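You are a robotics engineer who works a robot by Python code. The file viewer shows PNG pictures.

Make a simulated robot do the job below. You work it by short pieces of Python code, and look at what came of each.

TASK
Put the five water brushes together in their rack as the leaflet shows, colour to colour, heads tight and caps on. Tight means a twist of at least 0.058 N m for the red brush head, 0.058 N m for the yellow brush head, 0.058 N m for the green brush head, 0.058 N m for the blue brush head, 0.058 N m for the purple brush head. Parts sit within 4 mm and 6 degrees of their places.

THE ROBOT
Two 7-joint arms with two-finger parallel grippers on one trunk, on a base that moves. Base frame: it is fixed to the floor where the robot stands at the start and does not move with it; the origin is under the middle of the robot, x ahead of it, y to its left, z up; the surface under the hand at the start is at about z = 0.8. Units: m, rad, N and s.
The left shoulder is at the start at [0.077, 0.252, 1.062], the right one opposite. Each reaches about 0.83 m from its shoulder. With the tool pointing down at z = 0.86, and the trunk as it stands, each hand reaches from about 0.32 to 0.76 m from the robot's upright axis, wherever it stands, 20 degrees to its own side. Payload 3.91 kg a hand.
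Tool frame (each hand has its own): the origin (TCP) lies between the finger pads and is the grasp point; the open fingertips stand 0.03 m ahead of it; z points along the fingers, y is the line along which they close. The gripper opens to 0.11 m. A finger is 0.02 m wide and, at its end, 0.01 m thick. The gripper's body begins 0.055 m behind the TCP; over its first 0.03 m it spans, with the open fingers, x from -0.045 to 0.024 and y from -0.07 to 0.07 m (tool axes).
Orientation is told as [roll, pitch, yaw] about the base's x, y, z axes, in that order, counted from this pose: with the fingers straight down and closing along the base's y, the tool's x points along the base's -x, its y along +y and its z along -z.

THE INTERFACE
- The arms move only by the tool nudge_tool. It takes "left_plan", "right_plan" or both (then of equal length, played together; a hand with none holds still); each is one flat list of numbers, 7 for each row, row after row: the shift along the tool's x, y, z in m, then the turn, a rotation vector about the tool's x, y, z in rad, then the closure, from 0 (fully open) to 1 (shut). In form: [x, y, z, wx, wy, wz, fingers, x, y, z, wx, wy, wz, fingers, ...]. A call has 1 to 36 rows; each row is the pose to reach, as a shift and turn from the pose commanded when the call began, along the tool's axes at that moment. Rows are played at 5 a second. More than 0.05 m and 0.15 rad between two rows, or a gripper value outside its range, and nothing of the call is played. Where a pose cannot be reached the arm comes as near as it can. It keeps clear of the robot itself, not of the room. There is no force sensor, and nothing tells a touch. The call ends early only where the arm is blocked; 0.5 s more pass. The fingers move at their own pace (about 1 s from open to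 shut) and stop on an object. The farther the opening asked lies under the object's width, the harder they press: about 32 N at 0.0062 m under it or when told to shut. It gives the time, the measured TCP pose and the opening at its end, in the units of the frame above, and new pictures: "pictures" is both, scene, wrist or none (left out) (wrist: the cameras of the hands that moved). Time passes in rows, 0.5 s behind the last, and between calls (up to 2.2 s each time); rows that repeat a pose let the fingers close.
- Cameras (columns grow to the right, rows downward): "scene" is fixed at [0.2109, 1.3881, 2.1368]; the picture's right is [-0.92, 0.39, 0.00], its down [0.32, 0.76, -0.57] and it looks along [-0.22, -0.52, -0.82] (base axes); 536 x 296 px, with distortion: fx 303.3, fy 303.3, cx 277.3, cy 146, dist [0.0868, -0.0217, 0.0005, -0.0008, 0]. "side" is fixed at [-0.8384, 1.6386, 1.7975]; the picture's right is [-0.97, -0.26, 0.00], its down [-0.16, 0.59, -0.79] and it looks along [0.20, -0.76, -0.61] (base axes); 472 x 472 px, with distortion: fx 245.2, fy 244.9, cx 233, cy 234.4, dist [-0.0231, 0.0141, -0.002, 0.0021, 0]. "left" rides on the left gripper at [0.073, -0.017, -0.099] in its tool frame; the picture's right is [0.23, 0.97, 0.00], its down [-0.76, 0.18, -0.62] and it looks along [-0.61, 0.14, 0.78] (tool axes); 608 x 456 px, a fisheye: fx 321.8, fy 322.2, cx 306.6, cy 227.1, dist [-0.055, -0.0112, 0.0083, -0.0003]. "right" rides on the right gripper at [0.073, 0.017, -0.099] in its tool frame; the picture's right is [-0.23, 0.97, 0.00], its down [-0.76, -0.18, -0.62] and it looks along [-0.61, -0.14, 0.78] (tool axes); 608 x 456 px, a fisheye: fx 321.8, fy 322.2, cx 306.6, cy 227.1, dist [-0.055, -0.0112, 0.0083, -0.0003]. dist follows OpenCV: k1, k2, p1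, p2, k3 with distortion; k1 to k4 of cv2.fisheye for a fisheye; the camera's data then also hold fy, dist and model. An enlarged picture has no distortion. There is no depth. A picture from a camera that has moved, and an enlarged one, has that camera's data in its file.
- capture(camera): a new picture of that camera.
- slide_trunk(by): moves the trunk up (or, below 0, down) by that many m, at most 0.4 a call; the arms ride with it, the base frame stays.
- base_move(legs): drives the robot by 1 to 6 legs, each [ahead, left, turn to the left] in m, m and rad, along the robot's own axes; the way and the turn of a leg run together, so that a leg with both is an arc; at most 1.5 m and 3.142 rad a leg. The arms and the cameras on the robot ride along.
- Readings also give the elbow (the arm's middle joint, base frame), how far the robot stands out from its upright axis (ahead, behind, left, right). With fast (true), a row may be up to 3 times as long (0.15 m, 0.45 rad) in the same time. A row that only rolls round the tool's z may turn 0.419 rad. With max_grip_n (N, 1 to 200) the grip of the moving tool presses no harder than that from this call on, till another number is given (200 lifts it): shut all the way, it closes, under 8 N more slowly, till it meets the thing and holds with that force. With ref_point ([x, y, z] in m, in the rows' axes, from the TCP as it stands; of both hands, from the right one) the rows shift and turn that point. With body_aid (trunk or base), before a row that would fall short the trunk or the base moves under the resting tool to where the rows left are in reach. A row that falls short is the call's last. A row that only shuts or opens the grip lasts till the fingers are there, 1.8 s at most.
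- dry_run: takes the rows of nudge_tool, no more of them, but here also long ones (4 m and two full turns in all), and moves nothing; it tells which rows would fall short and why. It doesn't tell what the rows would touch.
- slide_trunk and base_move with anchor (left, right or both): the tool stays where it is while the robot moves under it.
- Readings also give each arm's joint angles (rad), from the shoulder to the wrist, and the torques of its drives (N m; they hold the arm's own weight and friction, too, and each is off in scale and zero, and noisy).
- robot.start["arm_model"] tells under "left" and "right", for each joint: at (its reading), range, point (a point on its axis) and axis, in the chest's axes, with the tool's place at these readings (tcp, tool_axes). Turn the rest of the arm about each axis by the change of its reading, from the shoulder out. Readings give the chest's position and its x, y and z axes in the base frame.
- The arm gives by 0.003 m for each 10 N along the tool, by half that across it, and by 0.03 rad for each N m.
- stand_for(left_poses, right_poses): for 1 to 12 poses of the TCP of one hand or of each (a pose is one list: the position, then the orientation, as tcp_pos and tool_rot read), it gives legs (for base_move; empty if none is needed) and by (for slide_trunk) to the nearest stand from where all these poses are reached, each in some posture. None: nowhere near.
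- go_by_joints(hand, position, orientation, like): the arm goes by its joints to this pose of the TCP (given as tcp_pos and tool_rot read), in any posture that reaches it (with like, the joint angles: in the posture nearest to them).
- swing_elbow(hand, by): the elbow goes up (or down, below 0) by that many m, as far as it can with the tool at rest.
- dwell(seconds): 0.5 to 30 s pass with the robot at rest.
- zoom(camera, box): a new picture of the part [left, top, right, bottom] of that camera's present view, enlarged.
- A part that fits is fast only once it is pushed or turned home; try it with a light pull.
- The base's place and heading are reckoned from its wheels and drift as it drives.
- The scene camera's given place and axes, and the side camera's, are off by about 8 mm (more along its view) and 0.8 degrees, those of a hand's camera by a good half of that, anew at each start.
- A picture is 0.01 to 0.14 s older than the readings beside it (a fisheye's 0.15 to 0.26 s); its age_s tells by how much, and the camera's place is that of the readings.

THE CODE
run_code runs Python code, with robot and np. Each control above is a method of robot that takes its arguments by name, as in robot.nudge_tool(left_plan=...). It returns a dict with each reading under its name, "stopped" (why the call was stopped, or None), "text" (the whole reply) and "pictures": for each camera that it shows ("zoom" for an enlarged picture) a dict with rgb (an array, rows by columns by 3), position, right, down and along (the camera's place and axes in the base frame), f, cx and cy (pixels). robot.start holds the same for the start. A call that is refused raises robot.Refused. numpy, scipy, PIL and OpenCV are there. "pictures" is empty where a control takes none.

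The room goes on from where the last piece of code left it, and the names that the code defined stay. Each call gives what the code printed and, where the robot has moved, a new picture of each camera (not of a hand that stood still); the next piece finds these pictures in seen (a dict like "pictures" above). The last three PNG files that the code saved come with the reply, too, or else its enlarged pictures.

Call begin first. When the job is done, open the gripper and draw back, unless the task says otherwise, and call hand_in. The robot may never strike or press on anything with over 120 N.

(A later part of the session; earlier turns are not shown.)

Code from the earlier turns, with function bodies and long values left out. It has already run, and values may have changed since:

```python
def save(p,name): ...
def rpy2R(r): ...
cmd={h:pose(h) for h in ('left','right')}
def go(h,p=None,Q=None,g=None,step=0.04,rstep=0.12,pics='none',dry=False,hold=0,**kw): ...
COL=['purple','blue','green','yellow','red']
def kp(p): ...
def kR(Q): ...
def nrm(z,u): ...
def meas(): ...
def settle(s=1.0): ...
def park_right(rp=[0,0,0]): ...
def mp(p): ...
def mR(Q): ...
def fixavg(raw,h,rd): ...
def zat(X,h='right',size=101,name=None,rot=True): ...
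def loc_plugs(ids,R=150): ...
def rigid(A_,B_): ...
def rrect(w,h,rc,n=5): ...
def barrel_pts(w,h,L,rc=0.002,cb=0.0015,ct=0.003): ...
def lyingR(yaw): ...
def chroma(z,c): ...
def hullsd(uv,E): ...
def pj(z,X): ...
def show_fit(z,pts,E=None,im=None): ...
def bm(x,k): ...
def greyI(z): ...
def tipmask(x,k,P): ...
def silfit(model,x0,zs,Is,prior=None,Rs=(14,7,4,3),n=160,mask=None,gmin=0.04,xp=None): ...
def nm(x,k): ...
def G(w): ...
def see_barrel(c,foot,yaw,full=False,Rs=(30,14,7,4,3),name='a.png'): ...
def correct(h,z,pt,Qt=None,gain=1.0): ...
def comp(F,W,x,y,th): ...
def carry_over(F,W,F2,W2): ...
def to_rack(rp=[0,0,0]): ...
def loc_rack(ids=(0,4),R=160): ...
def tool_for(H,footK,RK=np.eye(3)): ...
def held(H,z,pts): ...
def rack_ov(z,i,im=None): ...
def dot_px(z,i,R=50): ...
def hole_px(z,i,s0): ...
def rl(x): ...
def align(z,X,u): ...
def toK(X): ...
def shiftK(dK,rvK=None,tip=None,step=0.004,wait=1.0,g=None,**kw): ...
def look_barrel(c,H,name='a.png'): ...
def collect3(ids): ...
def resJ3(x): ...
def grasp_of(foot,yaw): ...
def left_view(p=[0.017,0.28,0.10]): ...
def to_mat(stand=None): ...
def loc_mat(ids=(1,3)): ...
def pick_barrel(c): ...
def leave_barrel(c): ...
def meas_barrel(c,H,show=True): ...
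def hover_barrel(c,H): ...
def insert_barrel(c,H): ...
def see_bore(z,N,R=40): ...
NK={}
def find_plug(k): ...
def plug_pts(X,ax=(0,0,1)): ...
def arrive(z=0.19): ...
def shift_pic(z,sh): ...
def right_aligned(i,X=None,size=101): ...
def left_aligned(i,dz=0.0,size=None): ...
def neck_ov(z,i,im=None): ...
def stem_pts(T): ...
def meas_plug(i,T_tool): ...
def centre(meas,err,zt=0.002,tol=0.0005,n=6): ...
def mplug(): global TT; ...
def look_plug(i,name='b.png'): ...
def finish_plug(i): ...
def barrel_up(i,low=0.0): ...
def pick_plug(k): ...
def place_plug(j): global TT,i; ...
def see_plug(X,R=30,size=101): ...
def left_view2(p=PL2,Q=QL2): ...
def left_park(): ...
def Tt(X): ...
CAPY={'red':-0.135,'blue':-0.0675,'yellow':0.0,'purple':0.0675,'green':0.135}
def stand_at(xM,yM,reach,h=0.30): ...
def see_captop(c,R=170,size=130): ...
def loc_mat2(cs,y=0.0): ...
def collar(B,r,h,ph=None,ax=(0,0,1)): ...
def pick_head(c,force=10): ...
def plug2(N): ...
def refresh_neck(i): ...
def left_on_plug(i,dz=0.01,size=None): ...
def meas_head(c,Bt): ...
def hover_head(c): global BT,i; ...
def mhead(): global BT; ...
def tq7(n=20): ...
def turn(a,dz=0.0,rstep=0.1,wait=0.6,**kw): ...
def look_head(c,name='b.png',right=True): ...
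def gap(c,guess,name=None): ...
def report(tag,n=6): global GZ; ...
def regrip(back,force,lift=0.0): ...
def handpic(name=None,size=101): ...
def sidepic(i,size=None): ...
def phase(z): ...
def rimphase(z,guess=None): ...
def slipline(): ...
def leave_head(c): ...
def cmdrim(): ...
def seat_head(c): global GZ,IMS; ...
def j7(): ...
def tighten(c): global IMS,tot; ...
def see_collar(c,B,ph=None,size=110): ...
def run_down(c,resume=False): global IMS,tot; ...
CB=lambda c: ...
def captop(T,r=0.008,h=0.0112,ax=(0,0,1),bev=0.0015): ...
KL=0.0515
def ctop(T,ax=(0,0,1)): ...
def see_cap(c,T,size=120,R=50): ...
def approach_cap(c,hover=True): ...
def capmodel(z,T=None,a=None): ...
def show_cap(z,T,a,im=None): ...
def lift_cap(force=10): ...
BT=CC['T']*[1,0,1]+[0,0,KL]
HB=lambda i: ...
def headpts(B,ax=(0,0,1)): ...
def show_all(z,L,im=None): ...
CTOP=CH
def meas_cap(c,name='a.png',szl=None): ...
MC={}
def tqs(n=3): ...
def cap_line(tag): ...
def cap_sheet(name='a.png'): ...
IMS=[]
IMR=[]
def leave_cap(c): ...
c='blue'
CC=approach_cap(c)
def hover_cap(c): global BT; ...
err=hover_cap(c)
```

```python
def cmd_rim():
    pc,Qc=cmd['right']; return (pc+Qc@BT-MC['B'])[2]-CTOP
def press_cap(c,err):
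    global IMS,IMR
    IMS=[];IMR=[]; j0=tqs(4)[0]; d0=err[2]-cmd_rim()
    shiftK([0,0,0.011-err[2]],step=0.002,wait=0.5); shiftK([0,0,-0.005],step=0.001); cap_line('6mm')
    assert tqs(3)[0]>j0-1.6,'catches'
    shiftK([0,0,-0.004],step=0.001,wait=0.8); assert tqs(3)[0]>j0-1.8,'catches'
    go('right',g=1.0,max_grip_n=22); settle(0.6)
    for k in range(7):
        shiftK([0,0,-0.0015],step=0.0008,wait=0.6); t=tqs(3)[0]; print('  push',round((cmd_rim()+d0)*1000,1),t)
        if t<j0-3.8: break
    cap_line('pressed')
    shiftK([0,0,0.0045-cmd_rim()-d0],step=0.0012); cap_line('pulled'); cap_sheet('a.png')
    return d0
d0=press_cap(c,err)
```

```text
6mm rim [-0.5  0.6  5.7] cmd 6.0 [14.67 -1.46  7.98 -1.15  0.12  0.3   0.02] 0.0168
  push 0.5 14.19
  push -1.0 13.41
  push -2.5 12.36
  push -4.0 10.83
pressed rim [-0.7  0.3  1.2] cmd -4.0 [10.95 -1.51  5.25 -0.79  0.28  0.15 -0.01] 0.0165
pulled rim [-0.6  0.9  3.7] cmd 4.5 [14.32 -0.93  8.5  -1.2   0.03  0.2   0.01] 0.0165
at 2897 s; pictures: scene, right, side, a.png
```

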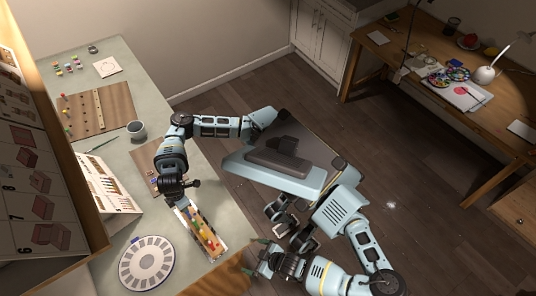

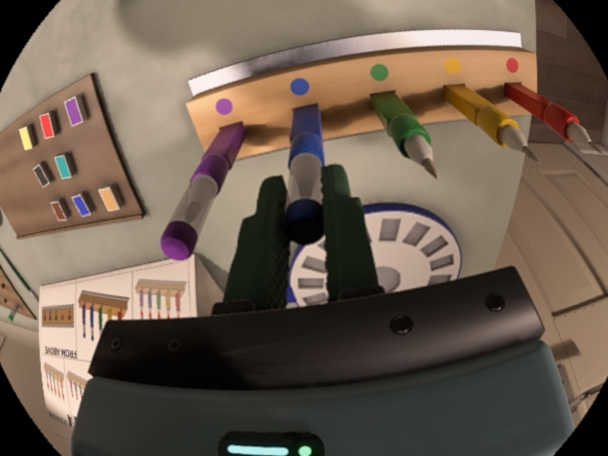

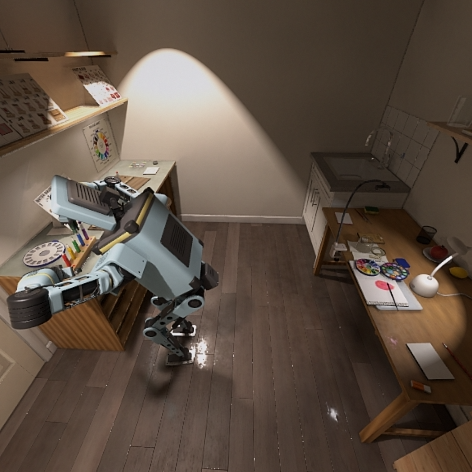

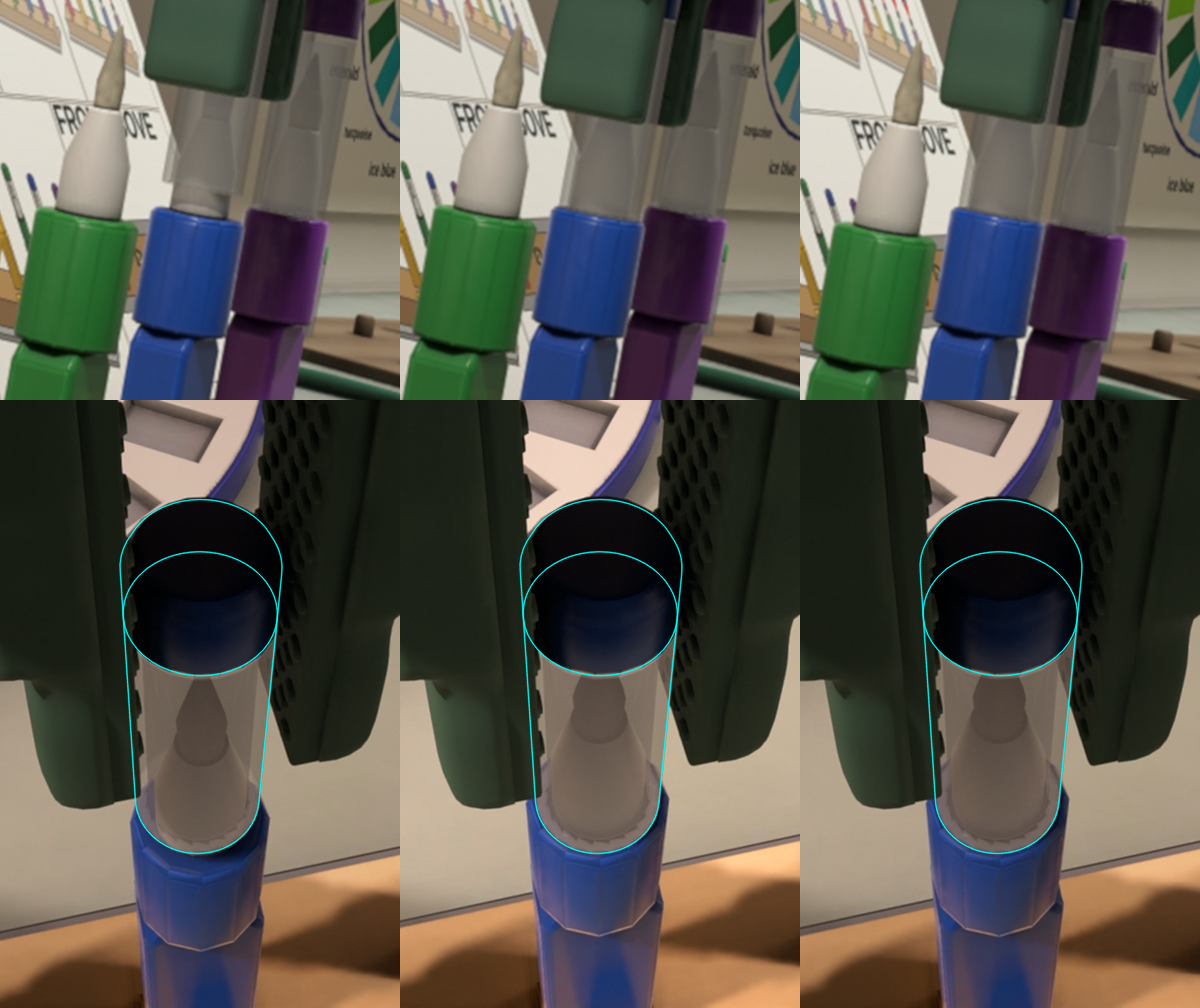

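```python
def finish_cap(c,d0):
    shiftK([0,0,-0.003-cmd_rim()-d0],step=0.0015); print('down',tqs(3)); shiftK([0,0,0.002],step=0.001,wait=0.5); leave_cap(c)
finish_cap(c,d0)
c='green'; i=2
to_mat(stand_at(0.1484,CAPY[c],0.61)); loc_mat2(('yellow','green'),0.07)
CC=approach_cap(c); print(CC); lift_cap()
```

```text
down [12.12 -1.27  6.1  -0.85  0.17  0.15 -0.02]
stand [0.094 0.134 0.   ]
base [-0.0137  0.1577  0.089 ] t 2918.2
cap yellow [-13.6  -0.    0. ] 0.89 1.0
cap green [-12.6   0.2   0. ] 0.83 -1.0
mat shift [-13.4   1.3] -0.42
green cap seen [1.5 0.6 0. ] fit 0.94 0.87 -0.2
green cap seen [-0.  -0.2  0. ] fit 0.57 0.82 -1.0
  to go [-1.03 -0.71 -7.73] [ 0.23 -0.23 -0.02]
green cap seen [-0.7 -0.3  0. ] fit 0.58 0.8 -0.5
  to go [-0.56 -0.13 -0.88] [ 0.19 -0.25 -0.03]
{'T': array([ 0.0005, -0.0002, -0.0011]), 'a': array([ 0.0036, -0.0041, -1.    ])}
w 0.0167 0.0167
at 2937 s; pictures: scene, right, left, side, c.png, a.png, b.png
```

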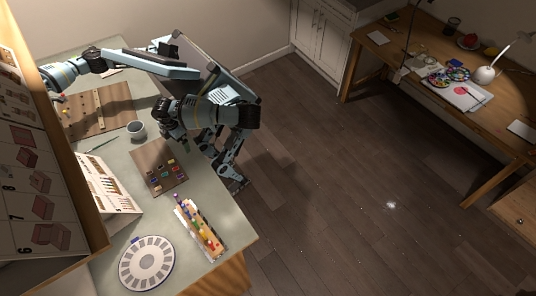

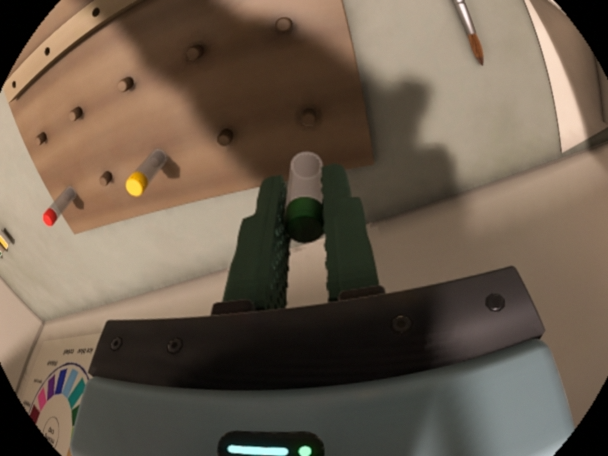

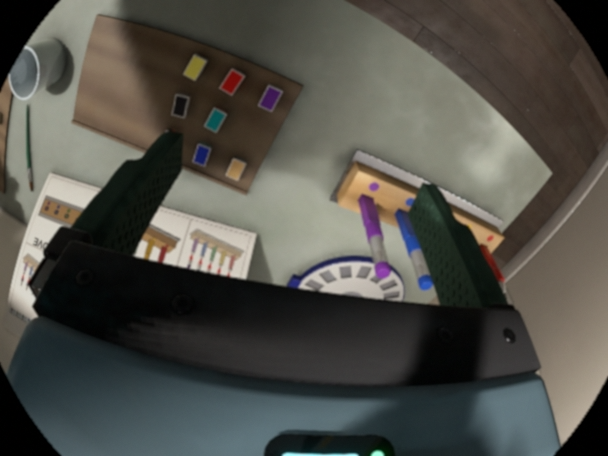

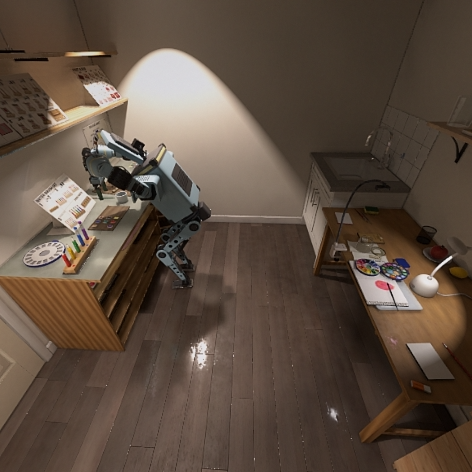

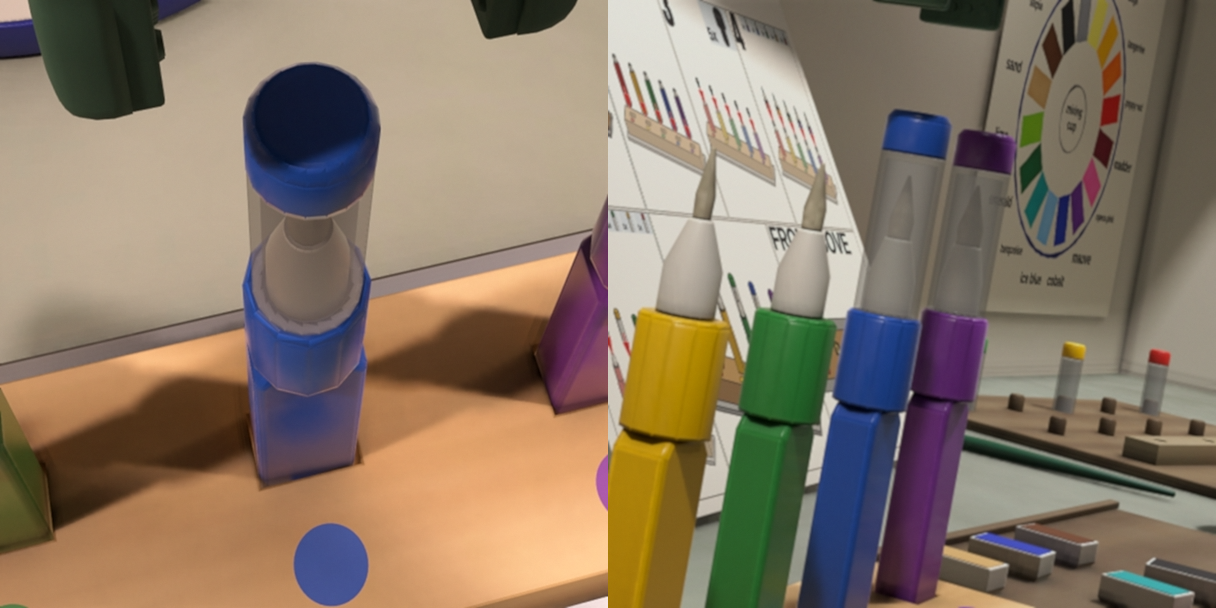

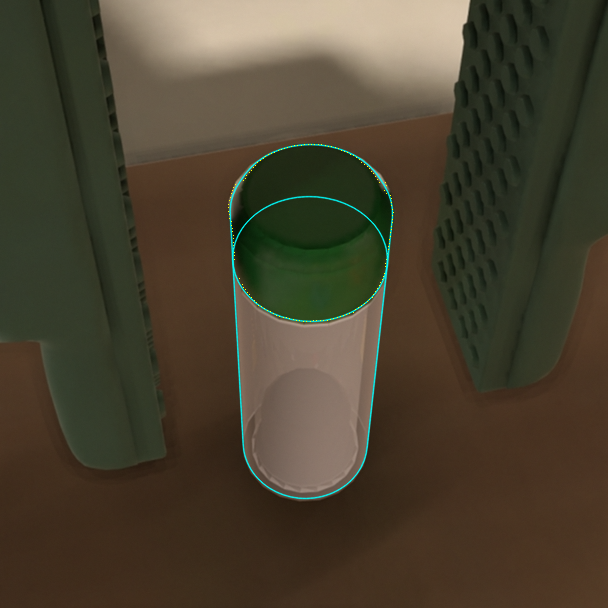

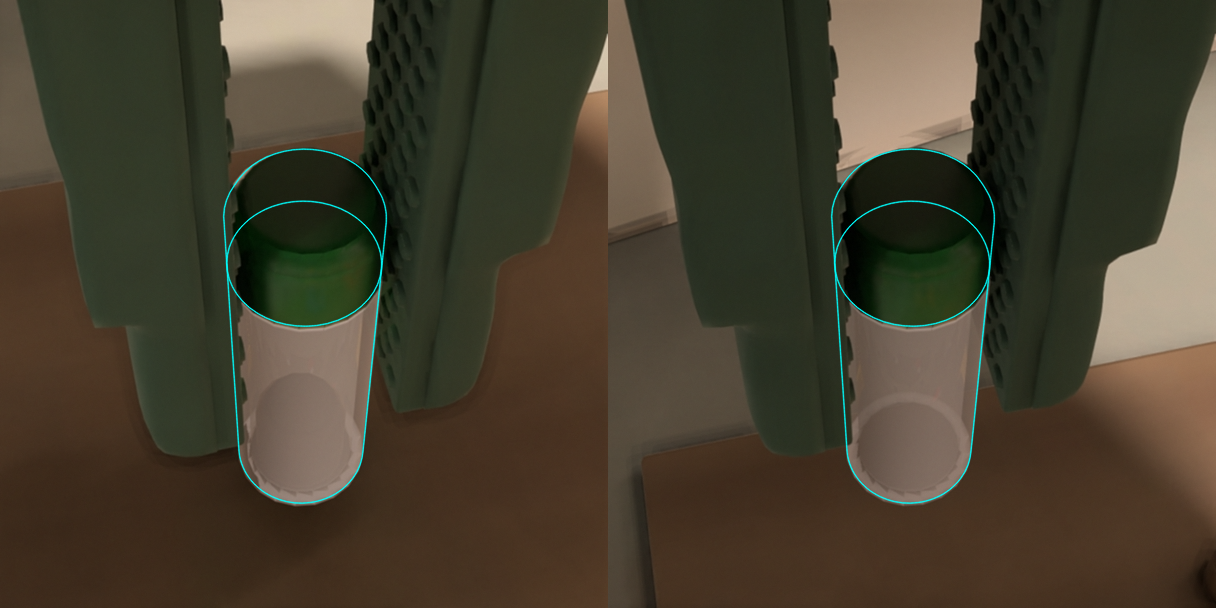

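```python
err=hover_cap(c)
```

```text
base [-0.1402  0.8735  0.07  ] t 2947.6
dot 0 1.0 6.83 [1.5 4.1 0. ]
dot 4 0.99 6.77 [2.2 4.3 0. ]
rack [0.3866 0.7578 0.8389] 4.81 0.07
rim-collartop [ 1.05  0.83 50.54] collar moved [-0.4 -0.1  0. ] fit 0.68 tilt [-0.36  0.01] left shift [-1.4 -0.7  1. ] j1 14.96 w 0.0167
rim-collartop [-0.54 -0.48 21.  ] collar moved [-0.5 -0.2  0. ] fit 0.68 tilt [-0.37  0.01] left shift [-1.6 -0.8  1. ] j1 15.33 w 0.0167
at 2960 s; pictures: scene, right, left, side, a.png, b.png
```

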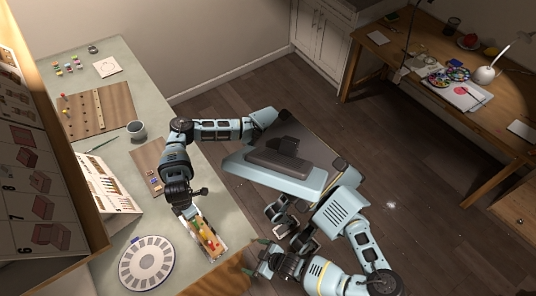

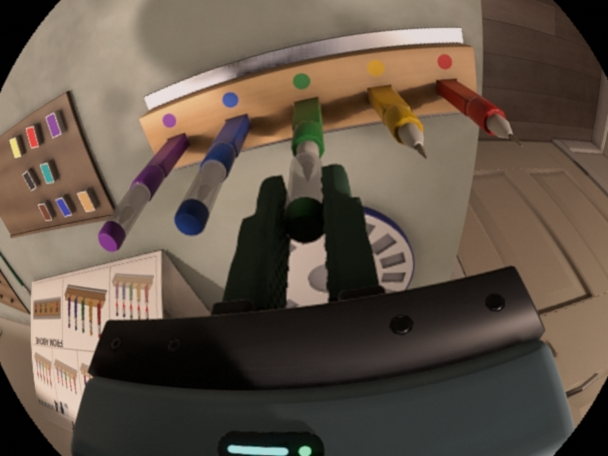

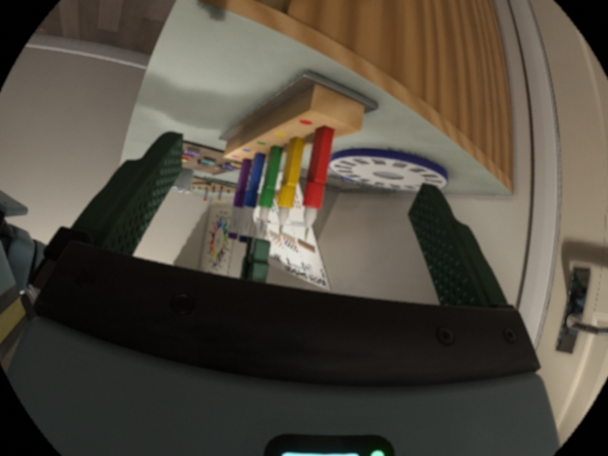

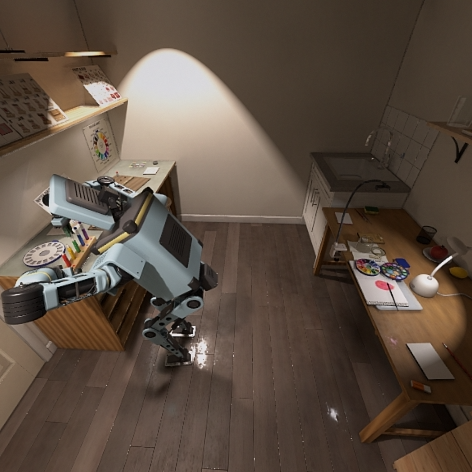

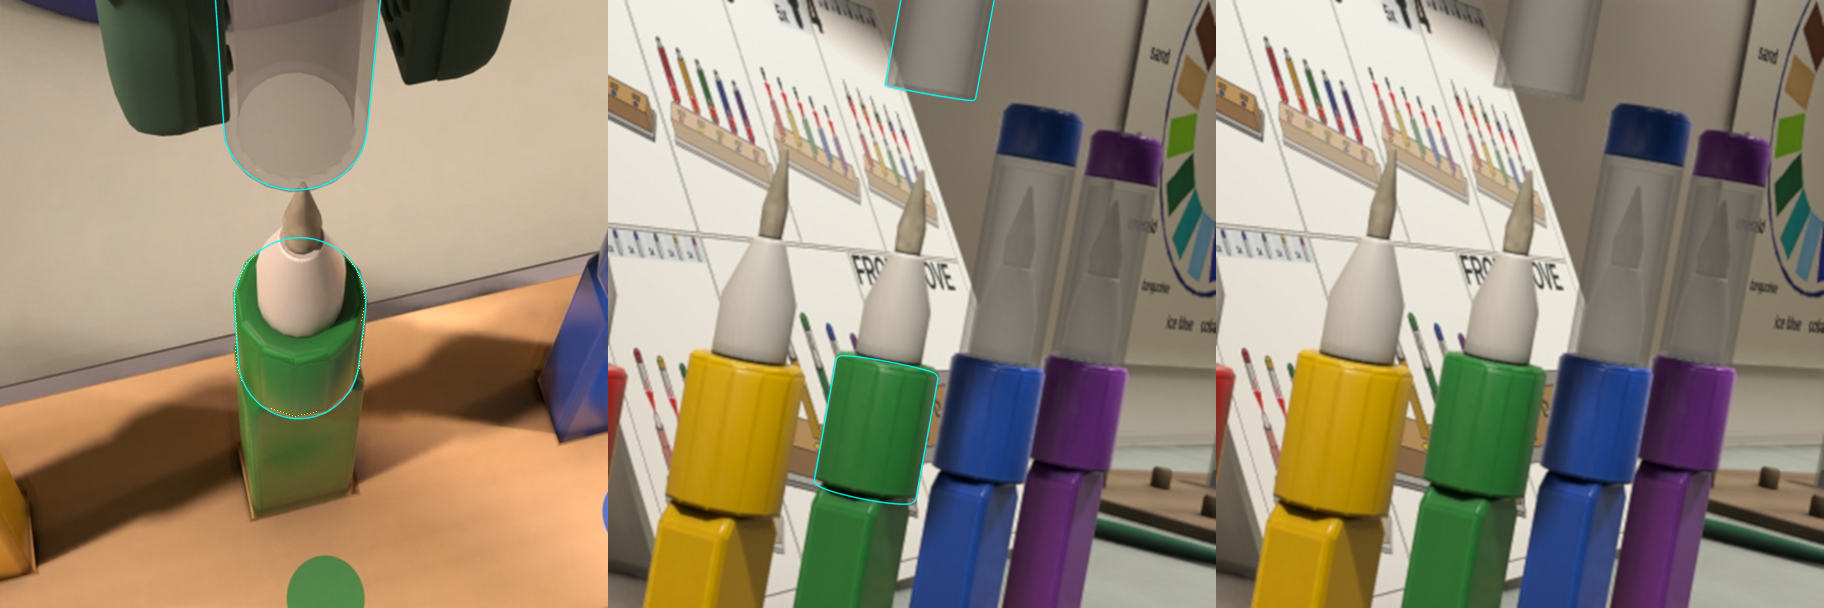

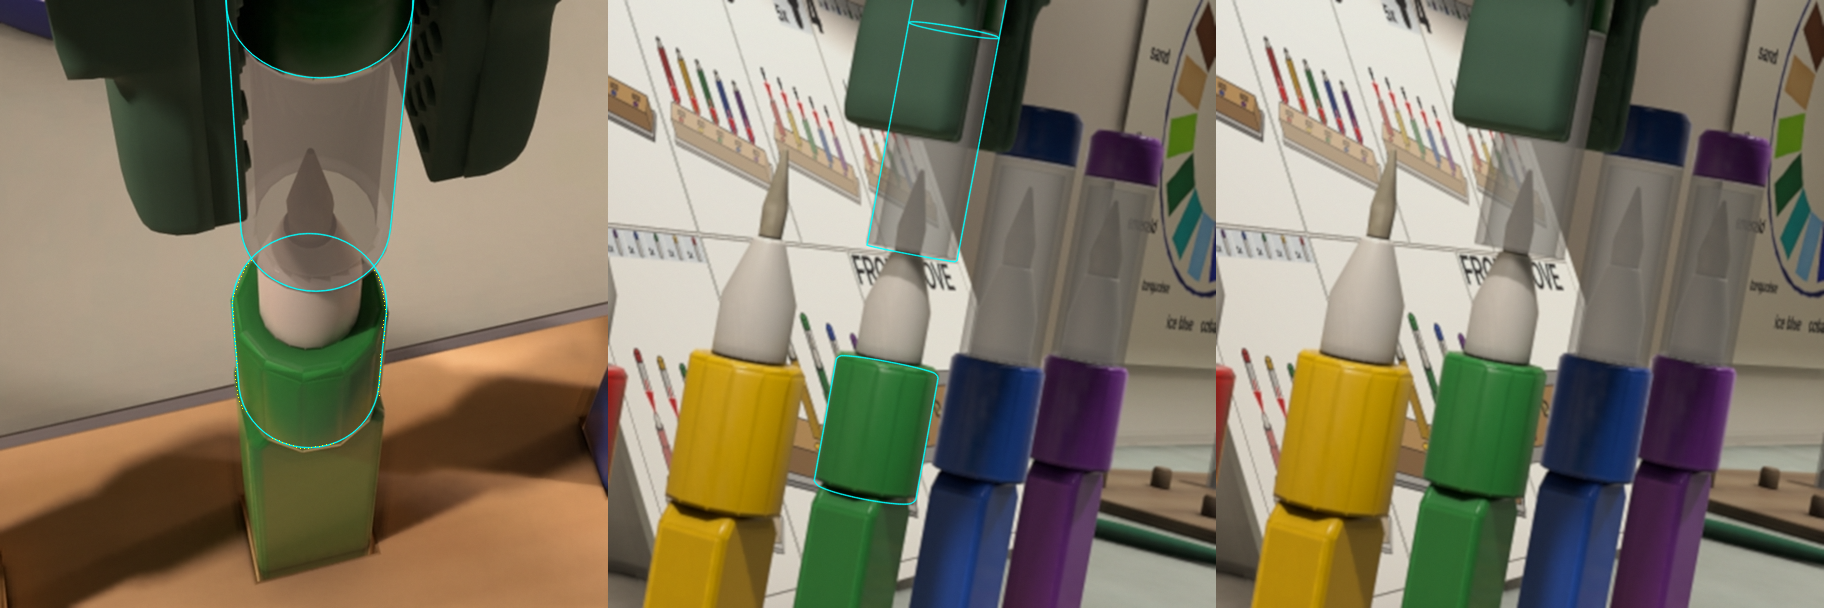

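```python
shiftK([0.0004,0.0004,0],wait=0.5); d0=press_cap(c,err)
```

```text
6mm rim [2.2 0.3 6.1] cmd 4.6 [15.12 -0.68  8.06 -1.68  0.13  0.32  0.01] 0.0167
  push 0.5 14.13
  push -1.0 13.19
  push -2.5 12.24
  push -4.0 10.87
pressed rim [ 0.2  1.  -0.3] cmd -5.4 [10.68 -0.99  4.61 -1.02  0.07  0.01 -0.01] 0.0161
pulled rim [0.9 0.7 3.8] cmd 3.1 [15.21 -0.47  8.29 -1.27  0.06  0.24  0.01] 0.0161
at 2987 s; pictures: scene, right, side, a.png
```

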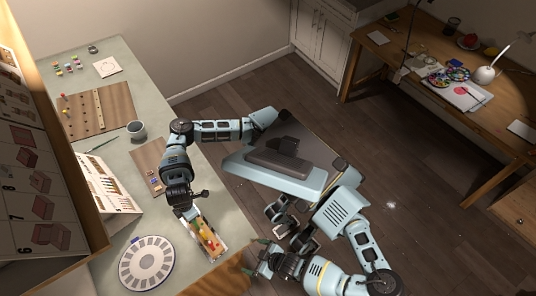

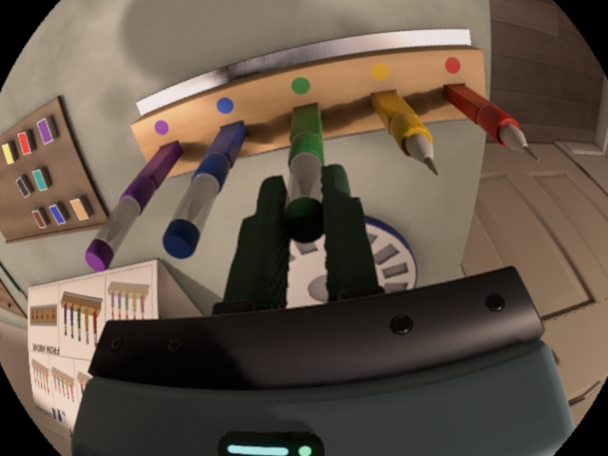

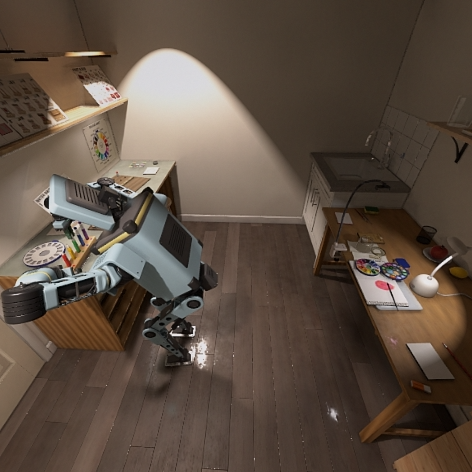

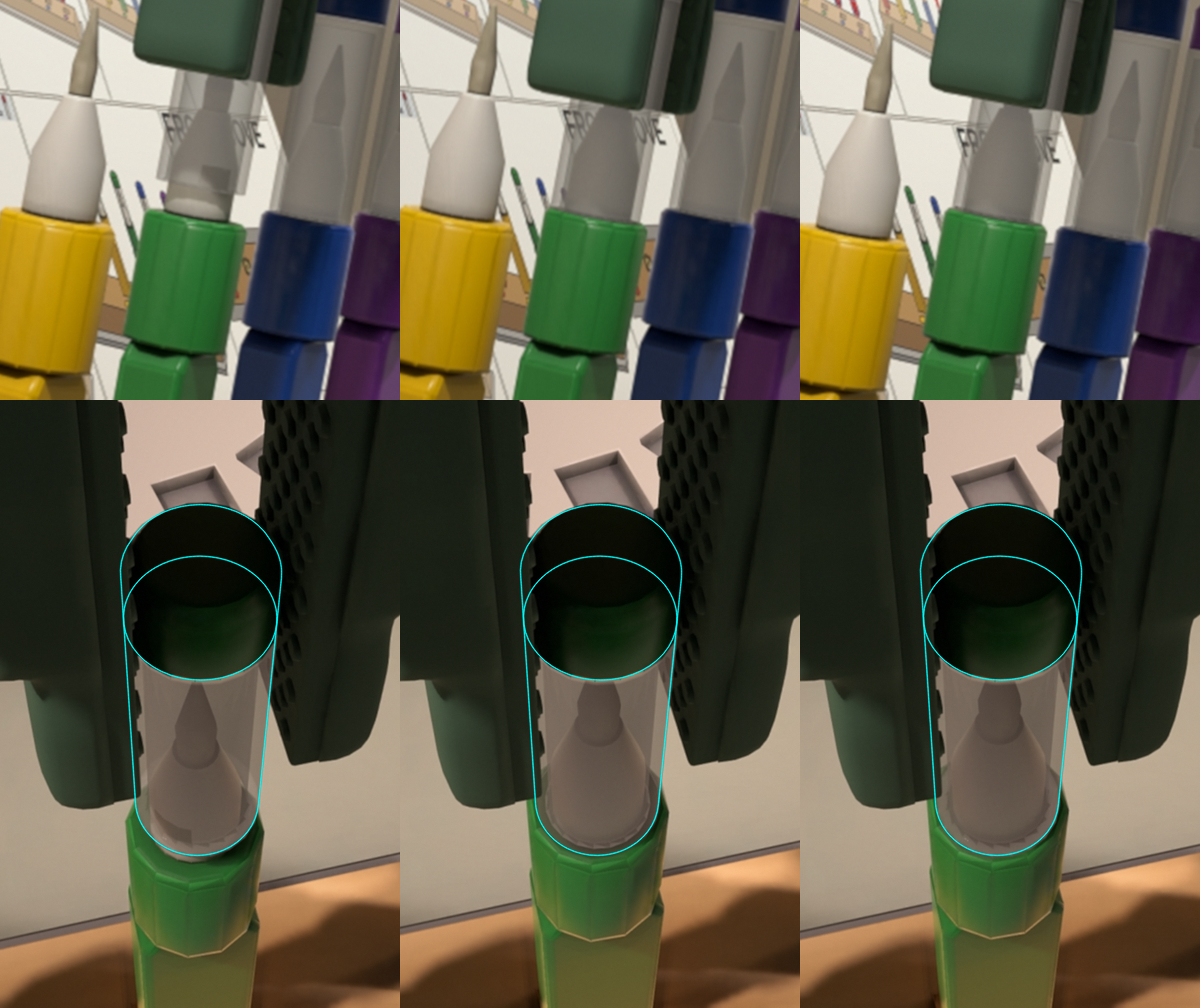

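```python
finish_cap(c,d0)
c='yellow'; i=3
to_mat(stand_at(0.1484,CAPY[c],0.61)); loc_mat2(('red','yellow'),-0.0675)
CC=approach_cap(c); print(CC); lift_cap()
```

```text
down [12.06 -0.81  5.7  -1.11 -0.11  0.14  0.03]
stand [0.07  0.001 0.   ]
base [-0.0412  0.013   0.094 ] t 3011.6
cap red [-8.7 -7.6  0. ] 0.92 -2.5
cap yellow [-8.  -7.6  0. ] 0.91 -1.3
mat shift [-7.8 -6.9] -0.33
yellow cap seen [1.8 1.  0. ] fit 0.41 0.97 -1.3
yellow cap seen [-0.2 -0.5  0. ] fit 0.55 0.93 -1.6
  to go [-0.5   1.22 -7.8 ] [ 0.09  0.   -0.03]
yellow cap seen [-0.8  0.1  0. ] fit 0.88 0.9 -1.9
  to go [-0.86  0.06  1.35] [ 0.15 -0.03 -0.02]
yellow cap seen [ 0.3 -0.   0. ] fit 0.64 0.9 -2.1
  to go [ 0.1   0.63 -0.27] [ 0.07  0.02 -0.02]
{'T': array([ 0.    ,  0.0006, -0.0017]), 'a': array([-0.0006, -0.0011, -1.    ])}
w 0.0168 0.0168
at 3032 s; pictures: scene, right, left, side, c.png, a.png, b.png
```

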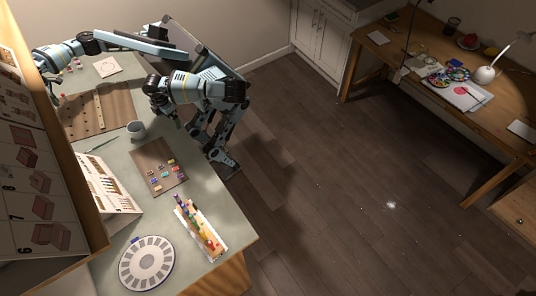

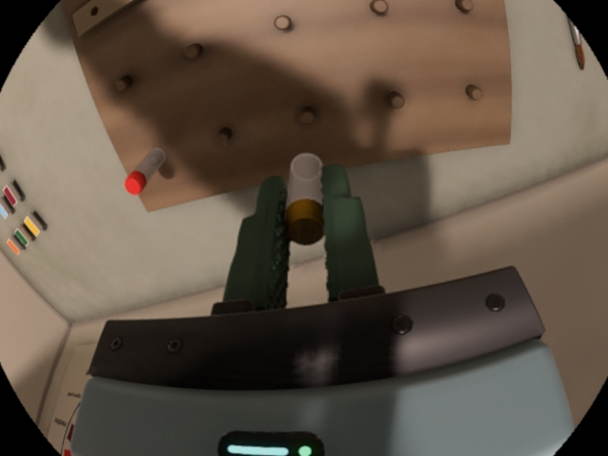

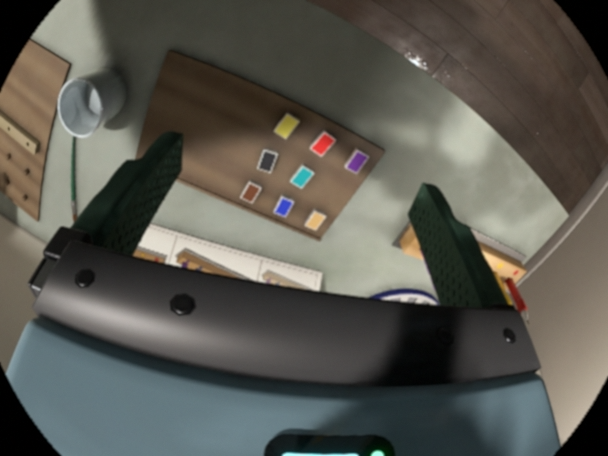

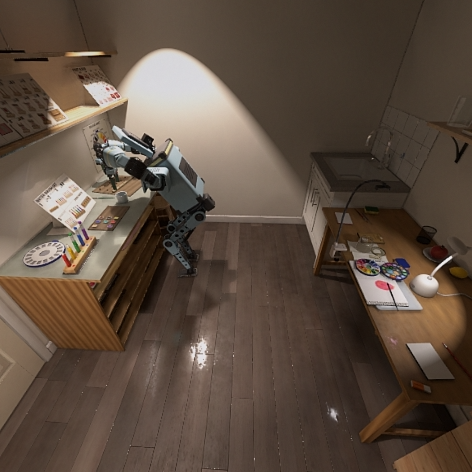

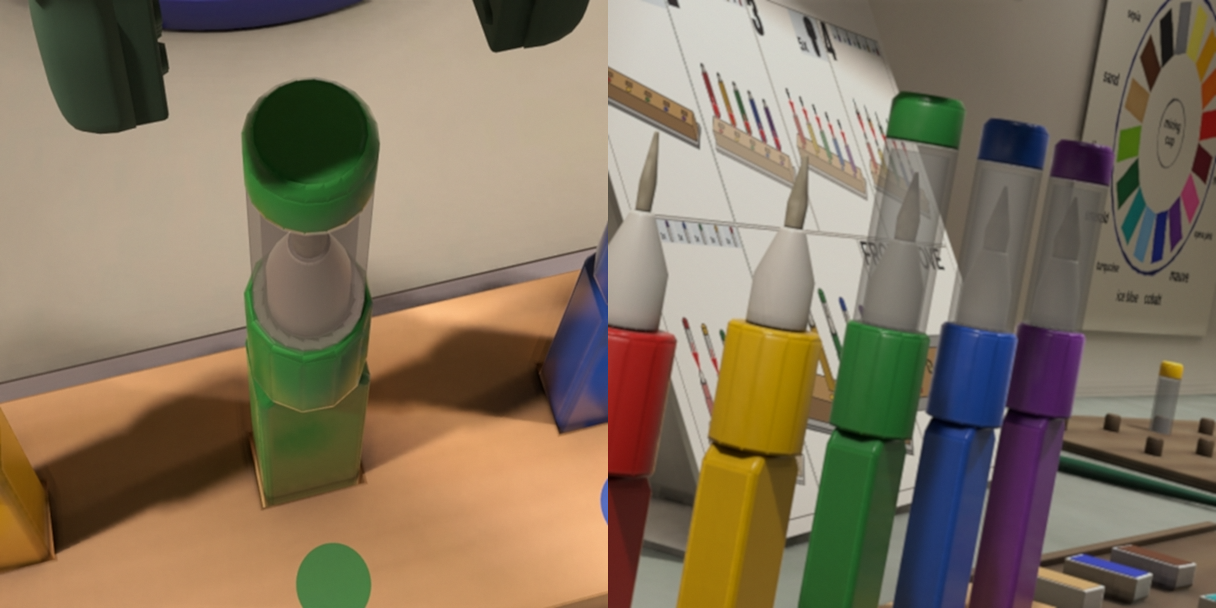

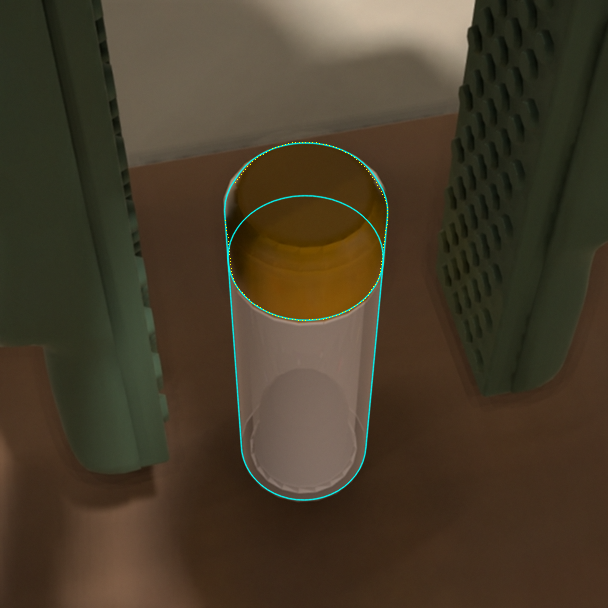

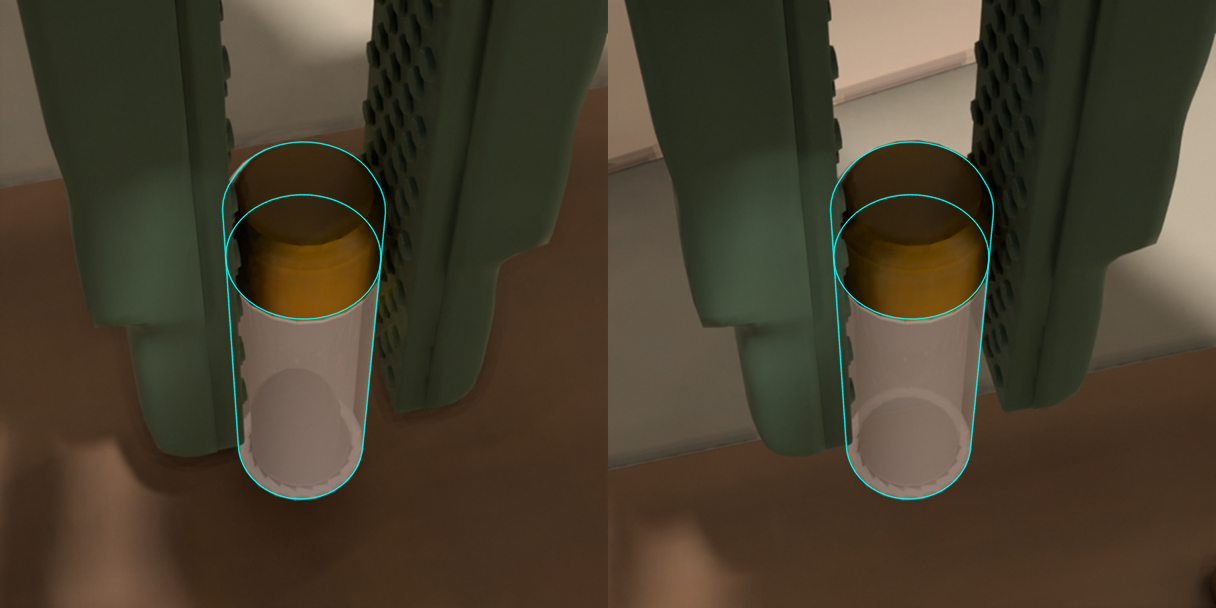

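```python
err=hover_cap(c)
```

```text
base [-0.1314  0.8872  0.052 ] t 3043.6
dot 0 1.0 6.85 [2.  5.1 0. ]
dot 4 0.99 6.79 [3.8 5.9 0. ]
rack [0.3872 0.757  0.8389] 4.05 0.32
rim-collartop [-0.23  0.49 49.89] collar moved [ 0.3 -1.2  0. ] fit 1.21 tilt [0.26 0.05] left shift [ 0.3 -0.   1.4] j1 15.25 w 0.0168
rim-collartop [ 0.1   0.77 21.48] collar moved [-0.4 -1.   0. ] fit 0.78 tilt [0.28 0.09] left shift [-0.6 -0.4  0.9] j1 15.84 w 0.0168
rim-collartop [ 0.57  0.11 21.23] collar moved [-0.4 -1.5  0. ] fit 0.99 tilt [0.28 0.1 ] left shift [-0.8 -0.5  0.9] j1 15.71 w 0.0168
at 3057 s; pictures: scene, right, left, side, a.png, b.png
```

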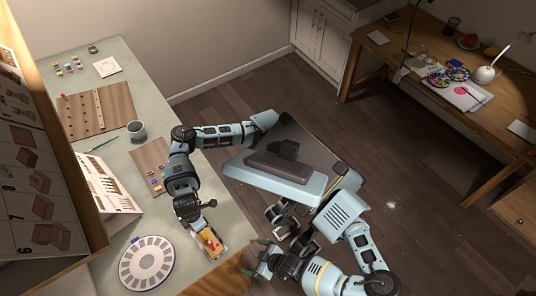

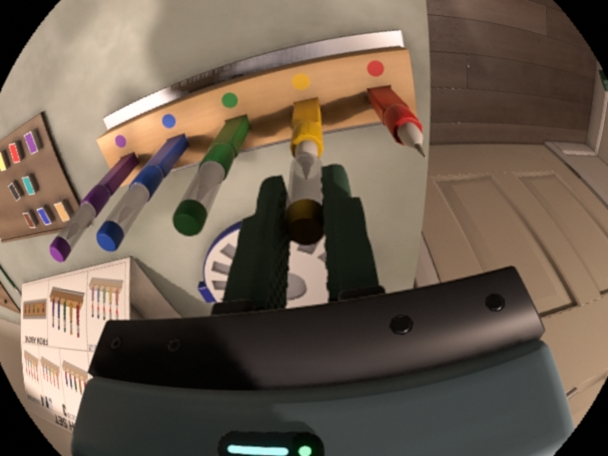

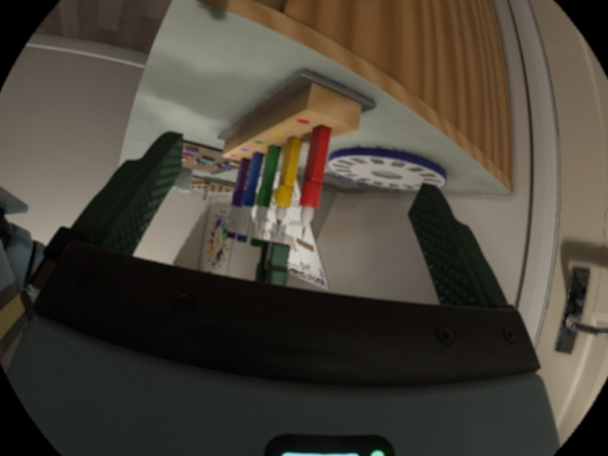

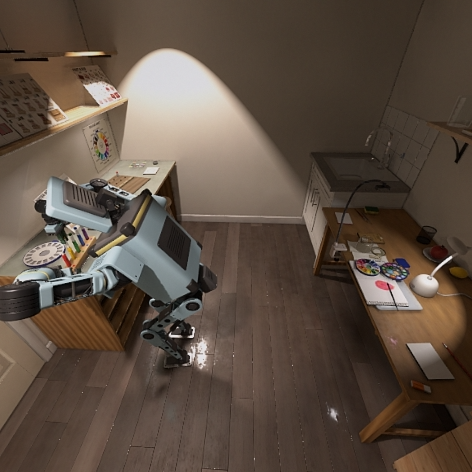

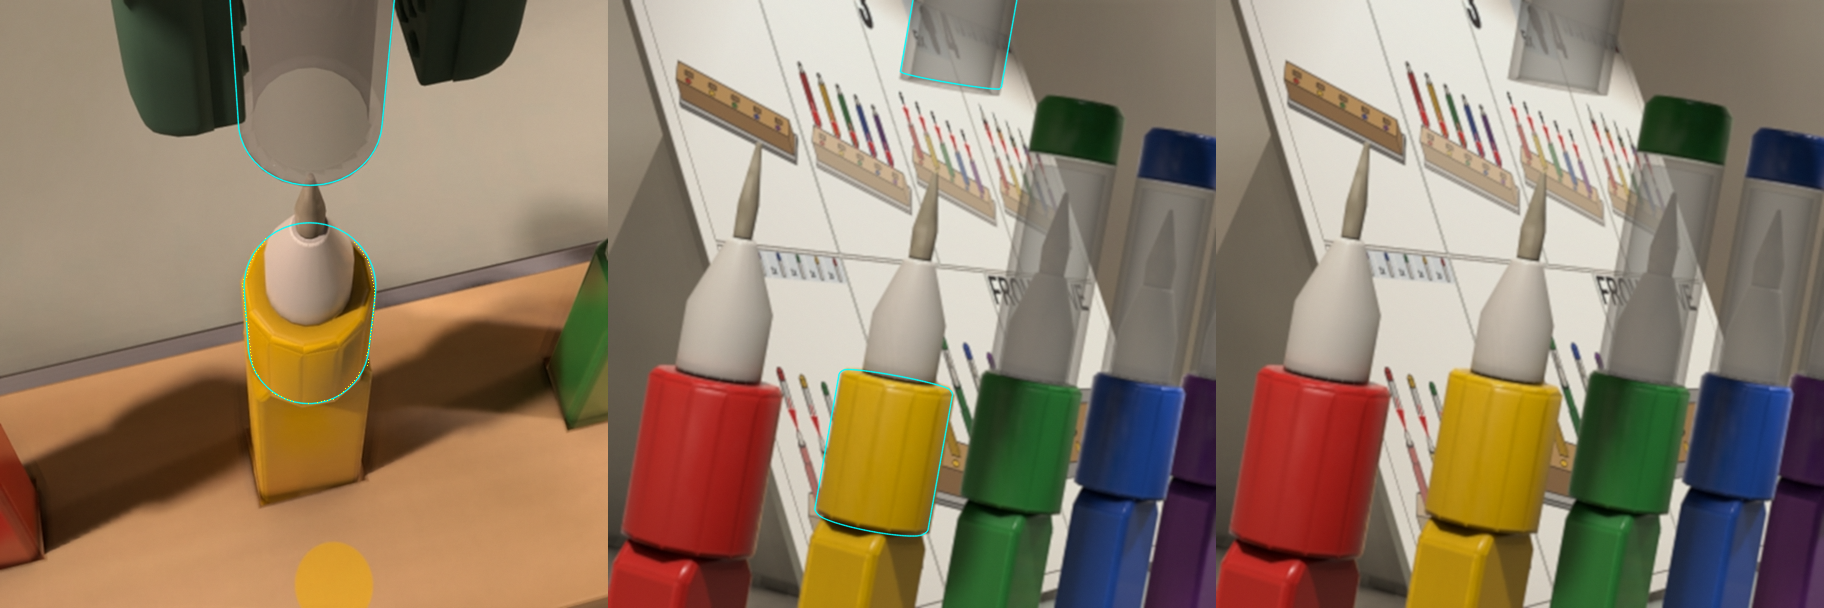

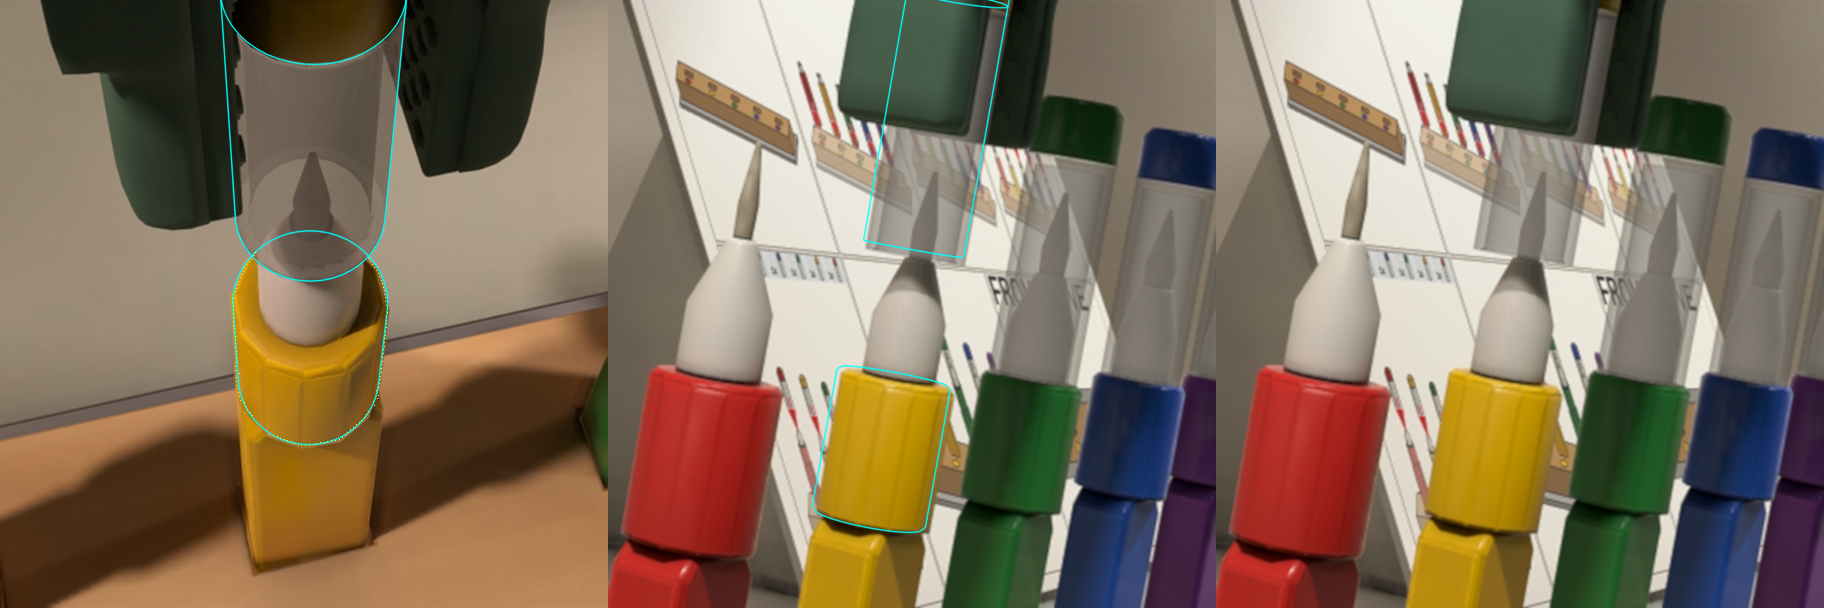

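```python
shiftK([-0.0006,0,0],wait=0.5); d0=press_cap(c,err)
```

```text
6mm rim [0.1 0.2 5.8] cmd 5.0 [15.41 -0.07  7.97 -1.52  0.14  0.27  0.02] 0.0168
  push 0.5 15.27
  push -1.0 13.6
  push -2.5 11.9
  push -4.0 11.04
pressed rim [0.6 1.1 1. ] cmd -5.0 [11.2  -0.61  4.41 -0.82  0.29  0.15  0.03] 0.0164
pulled rim [-0.3 -0.1  3.1] cmd 3.5 [15.35  0.38  8.11 -1.6   0.2   0.33  0.02] 0.0164
at 3084 s; pictures: scene, right, side, a.png
```

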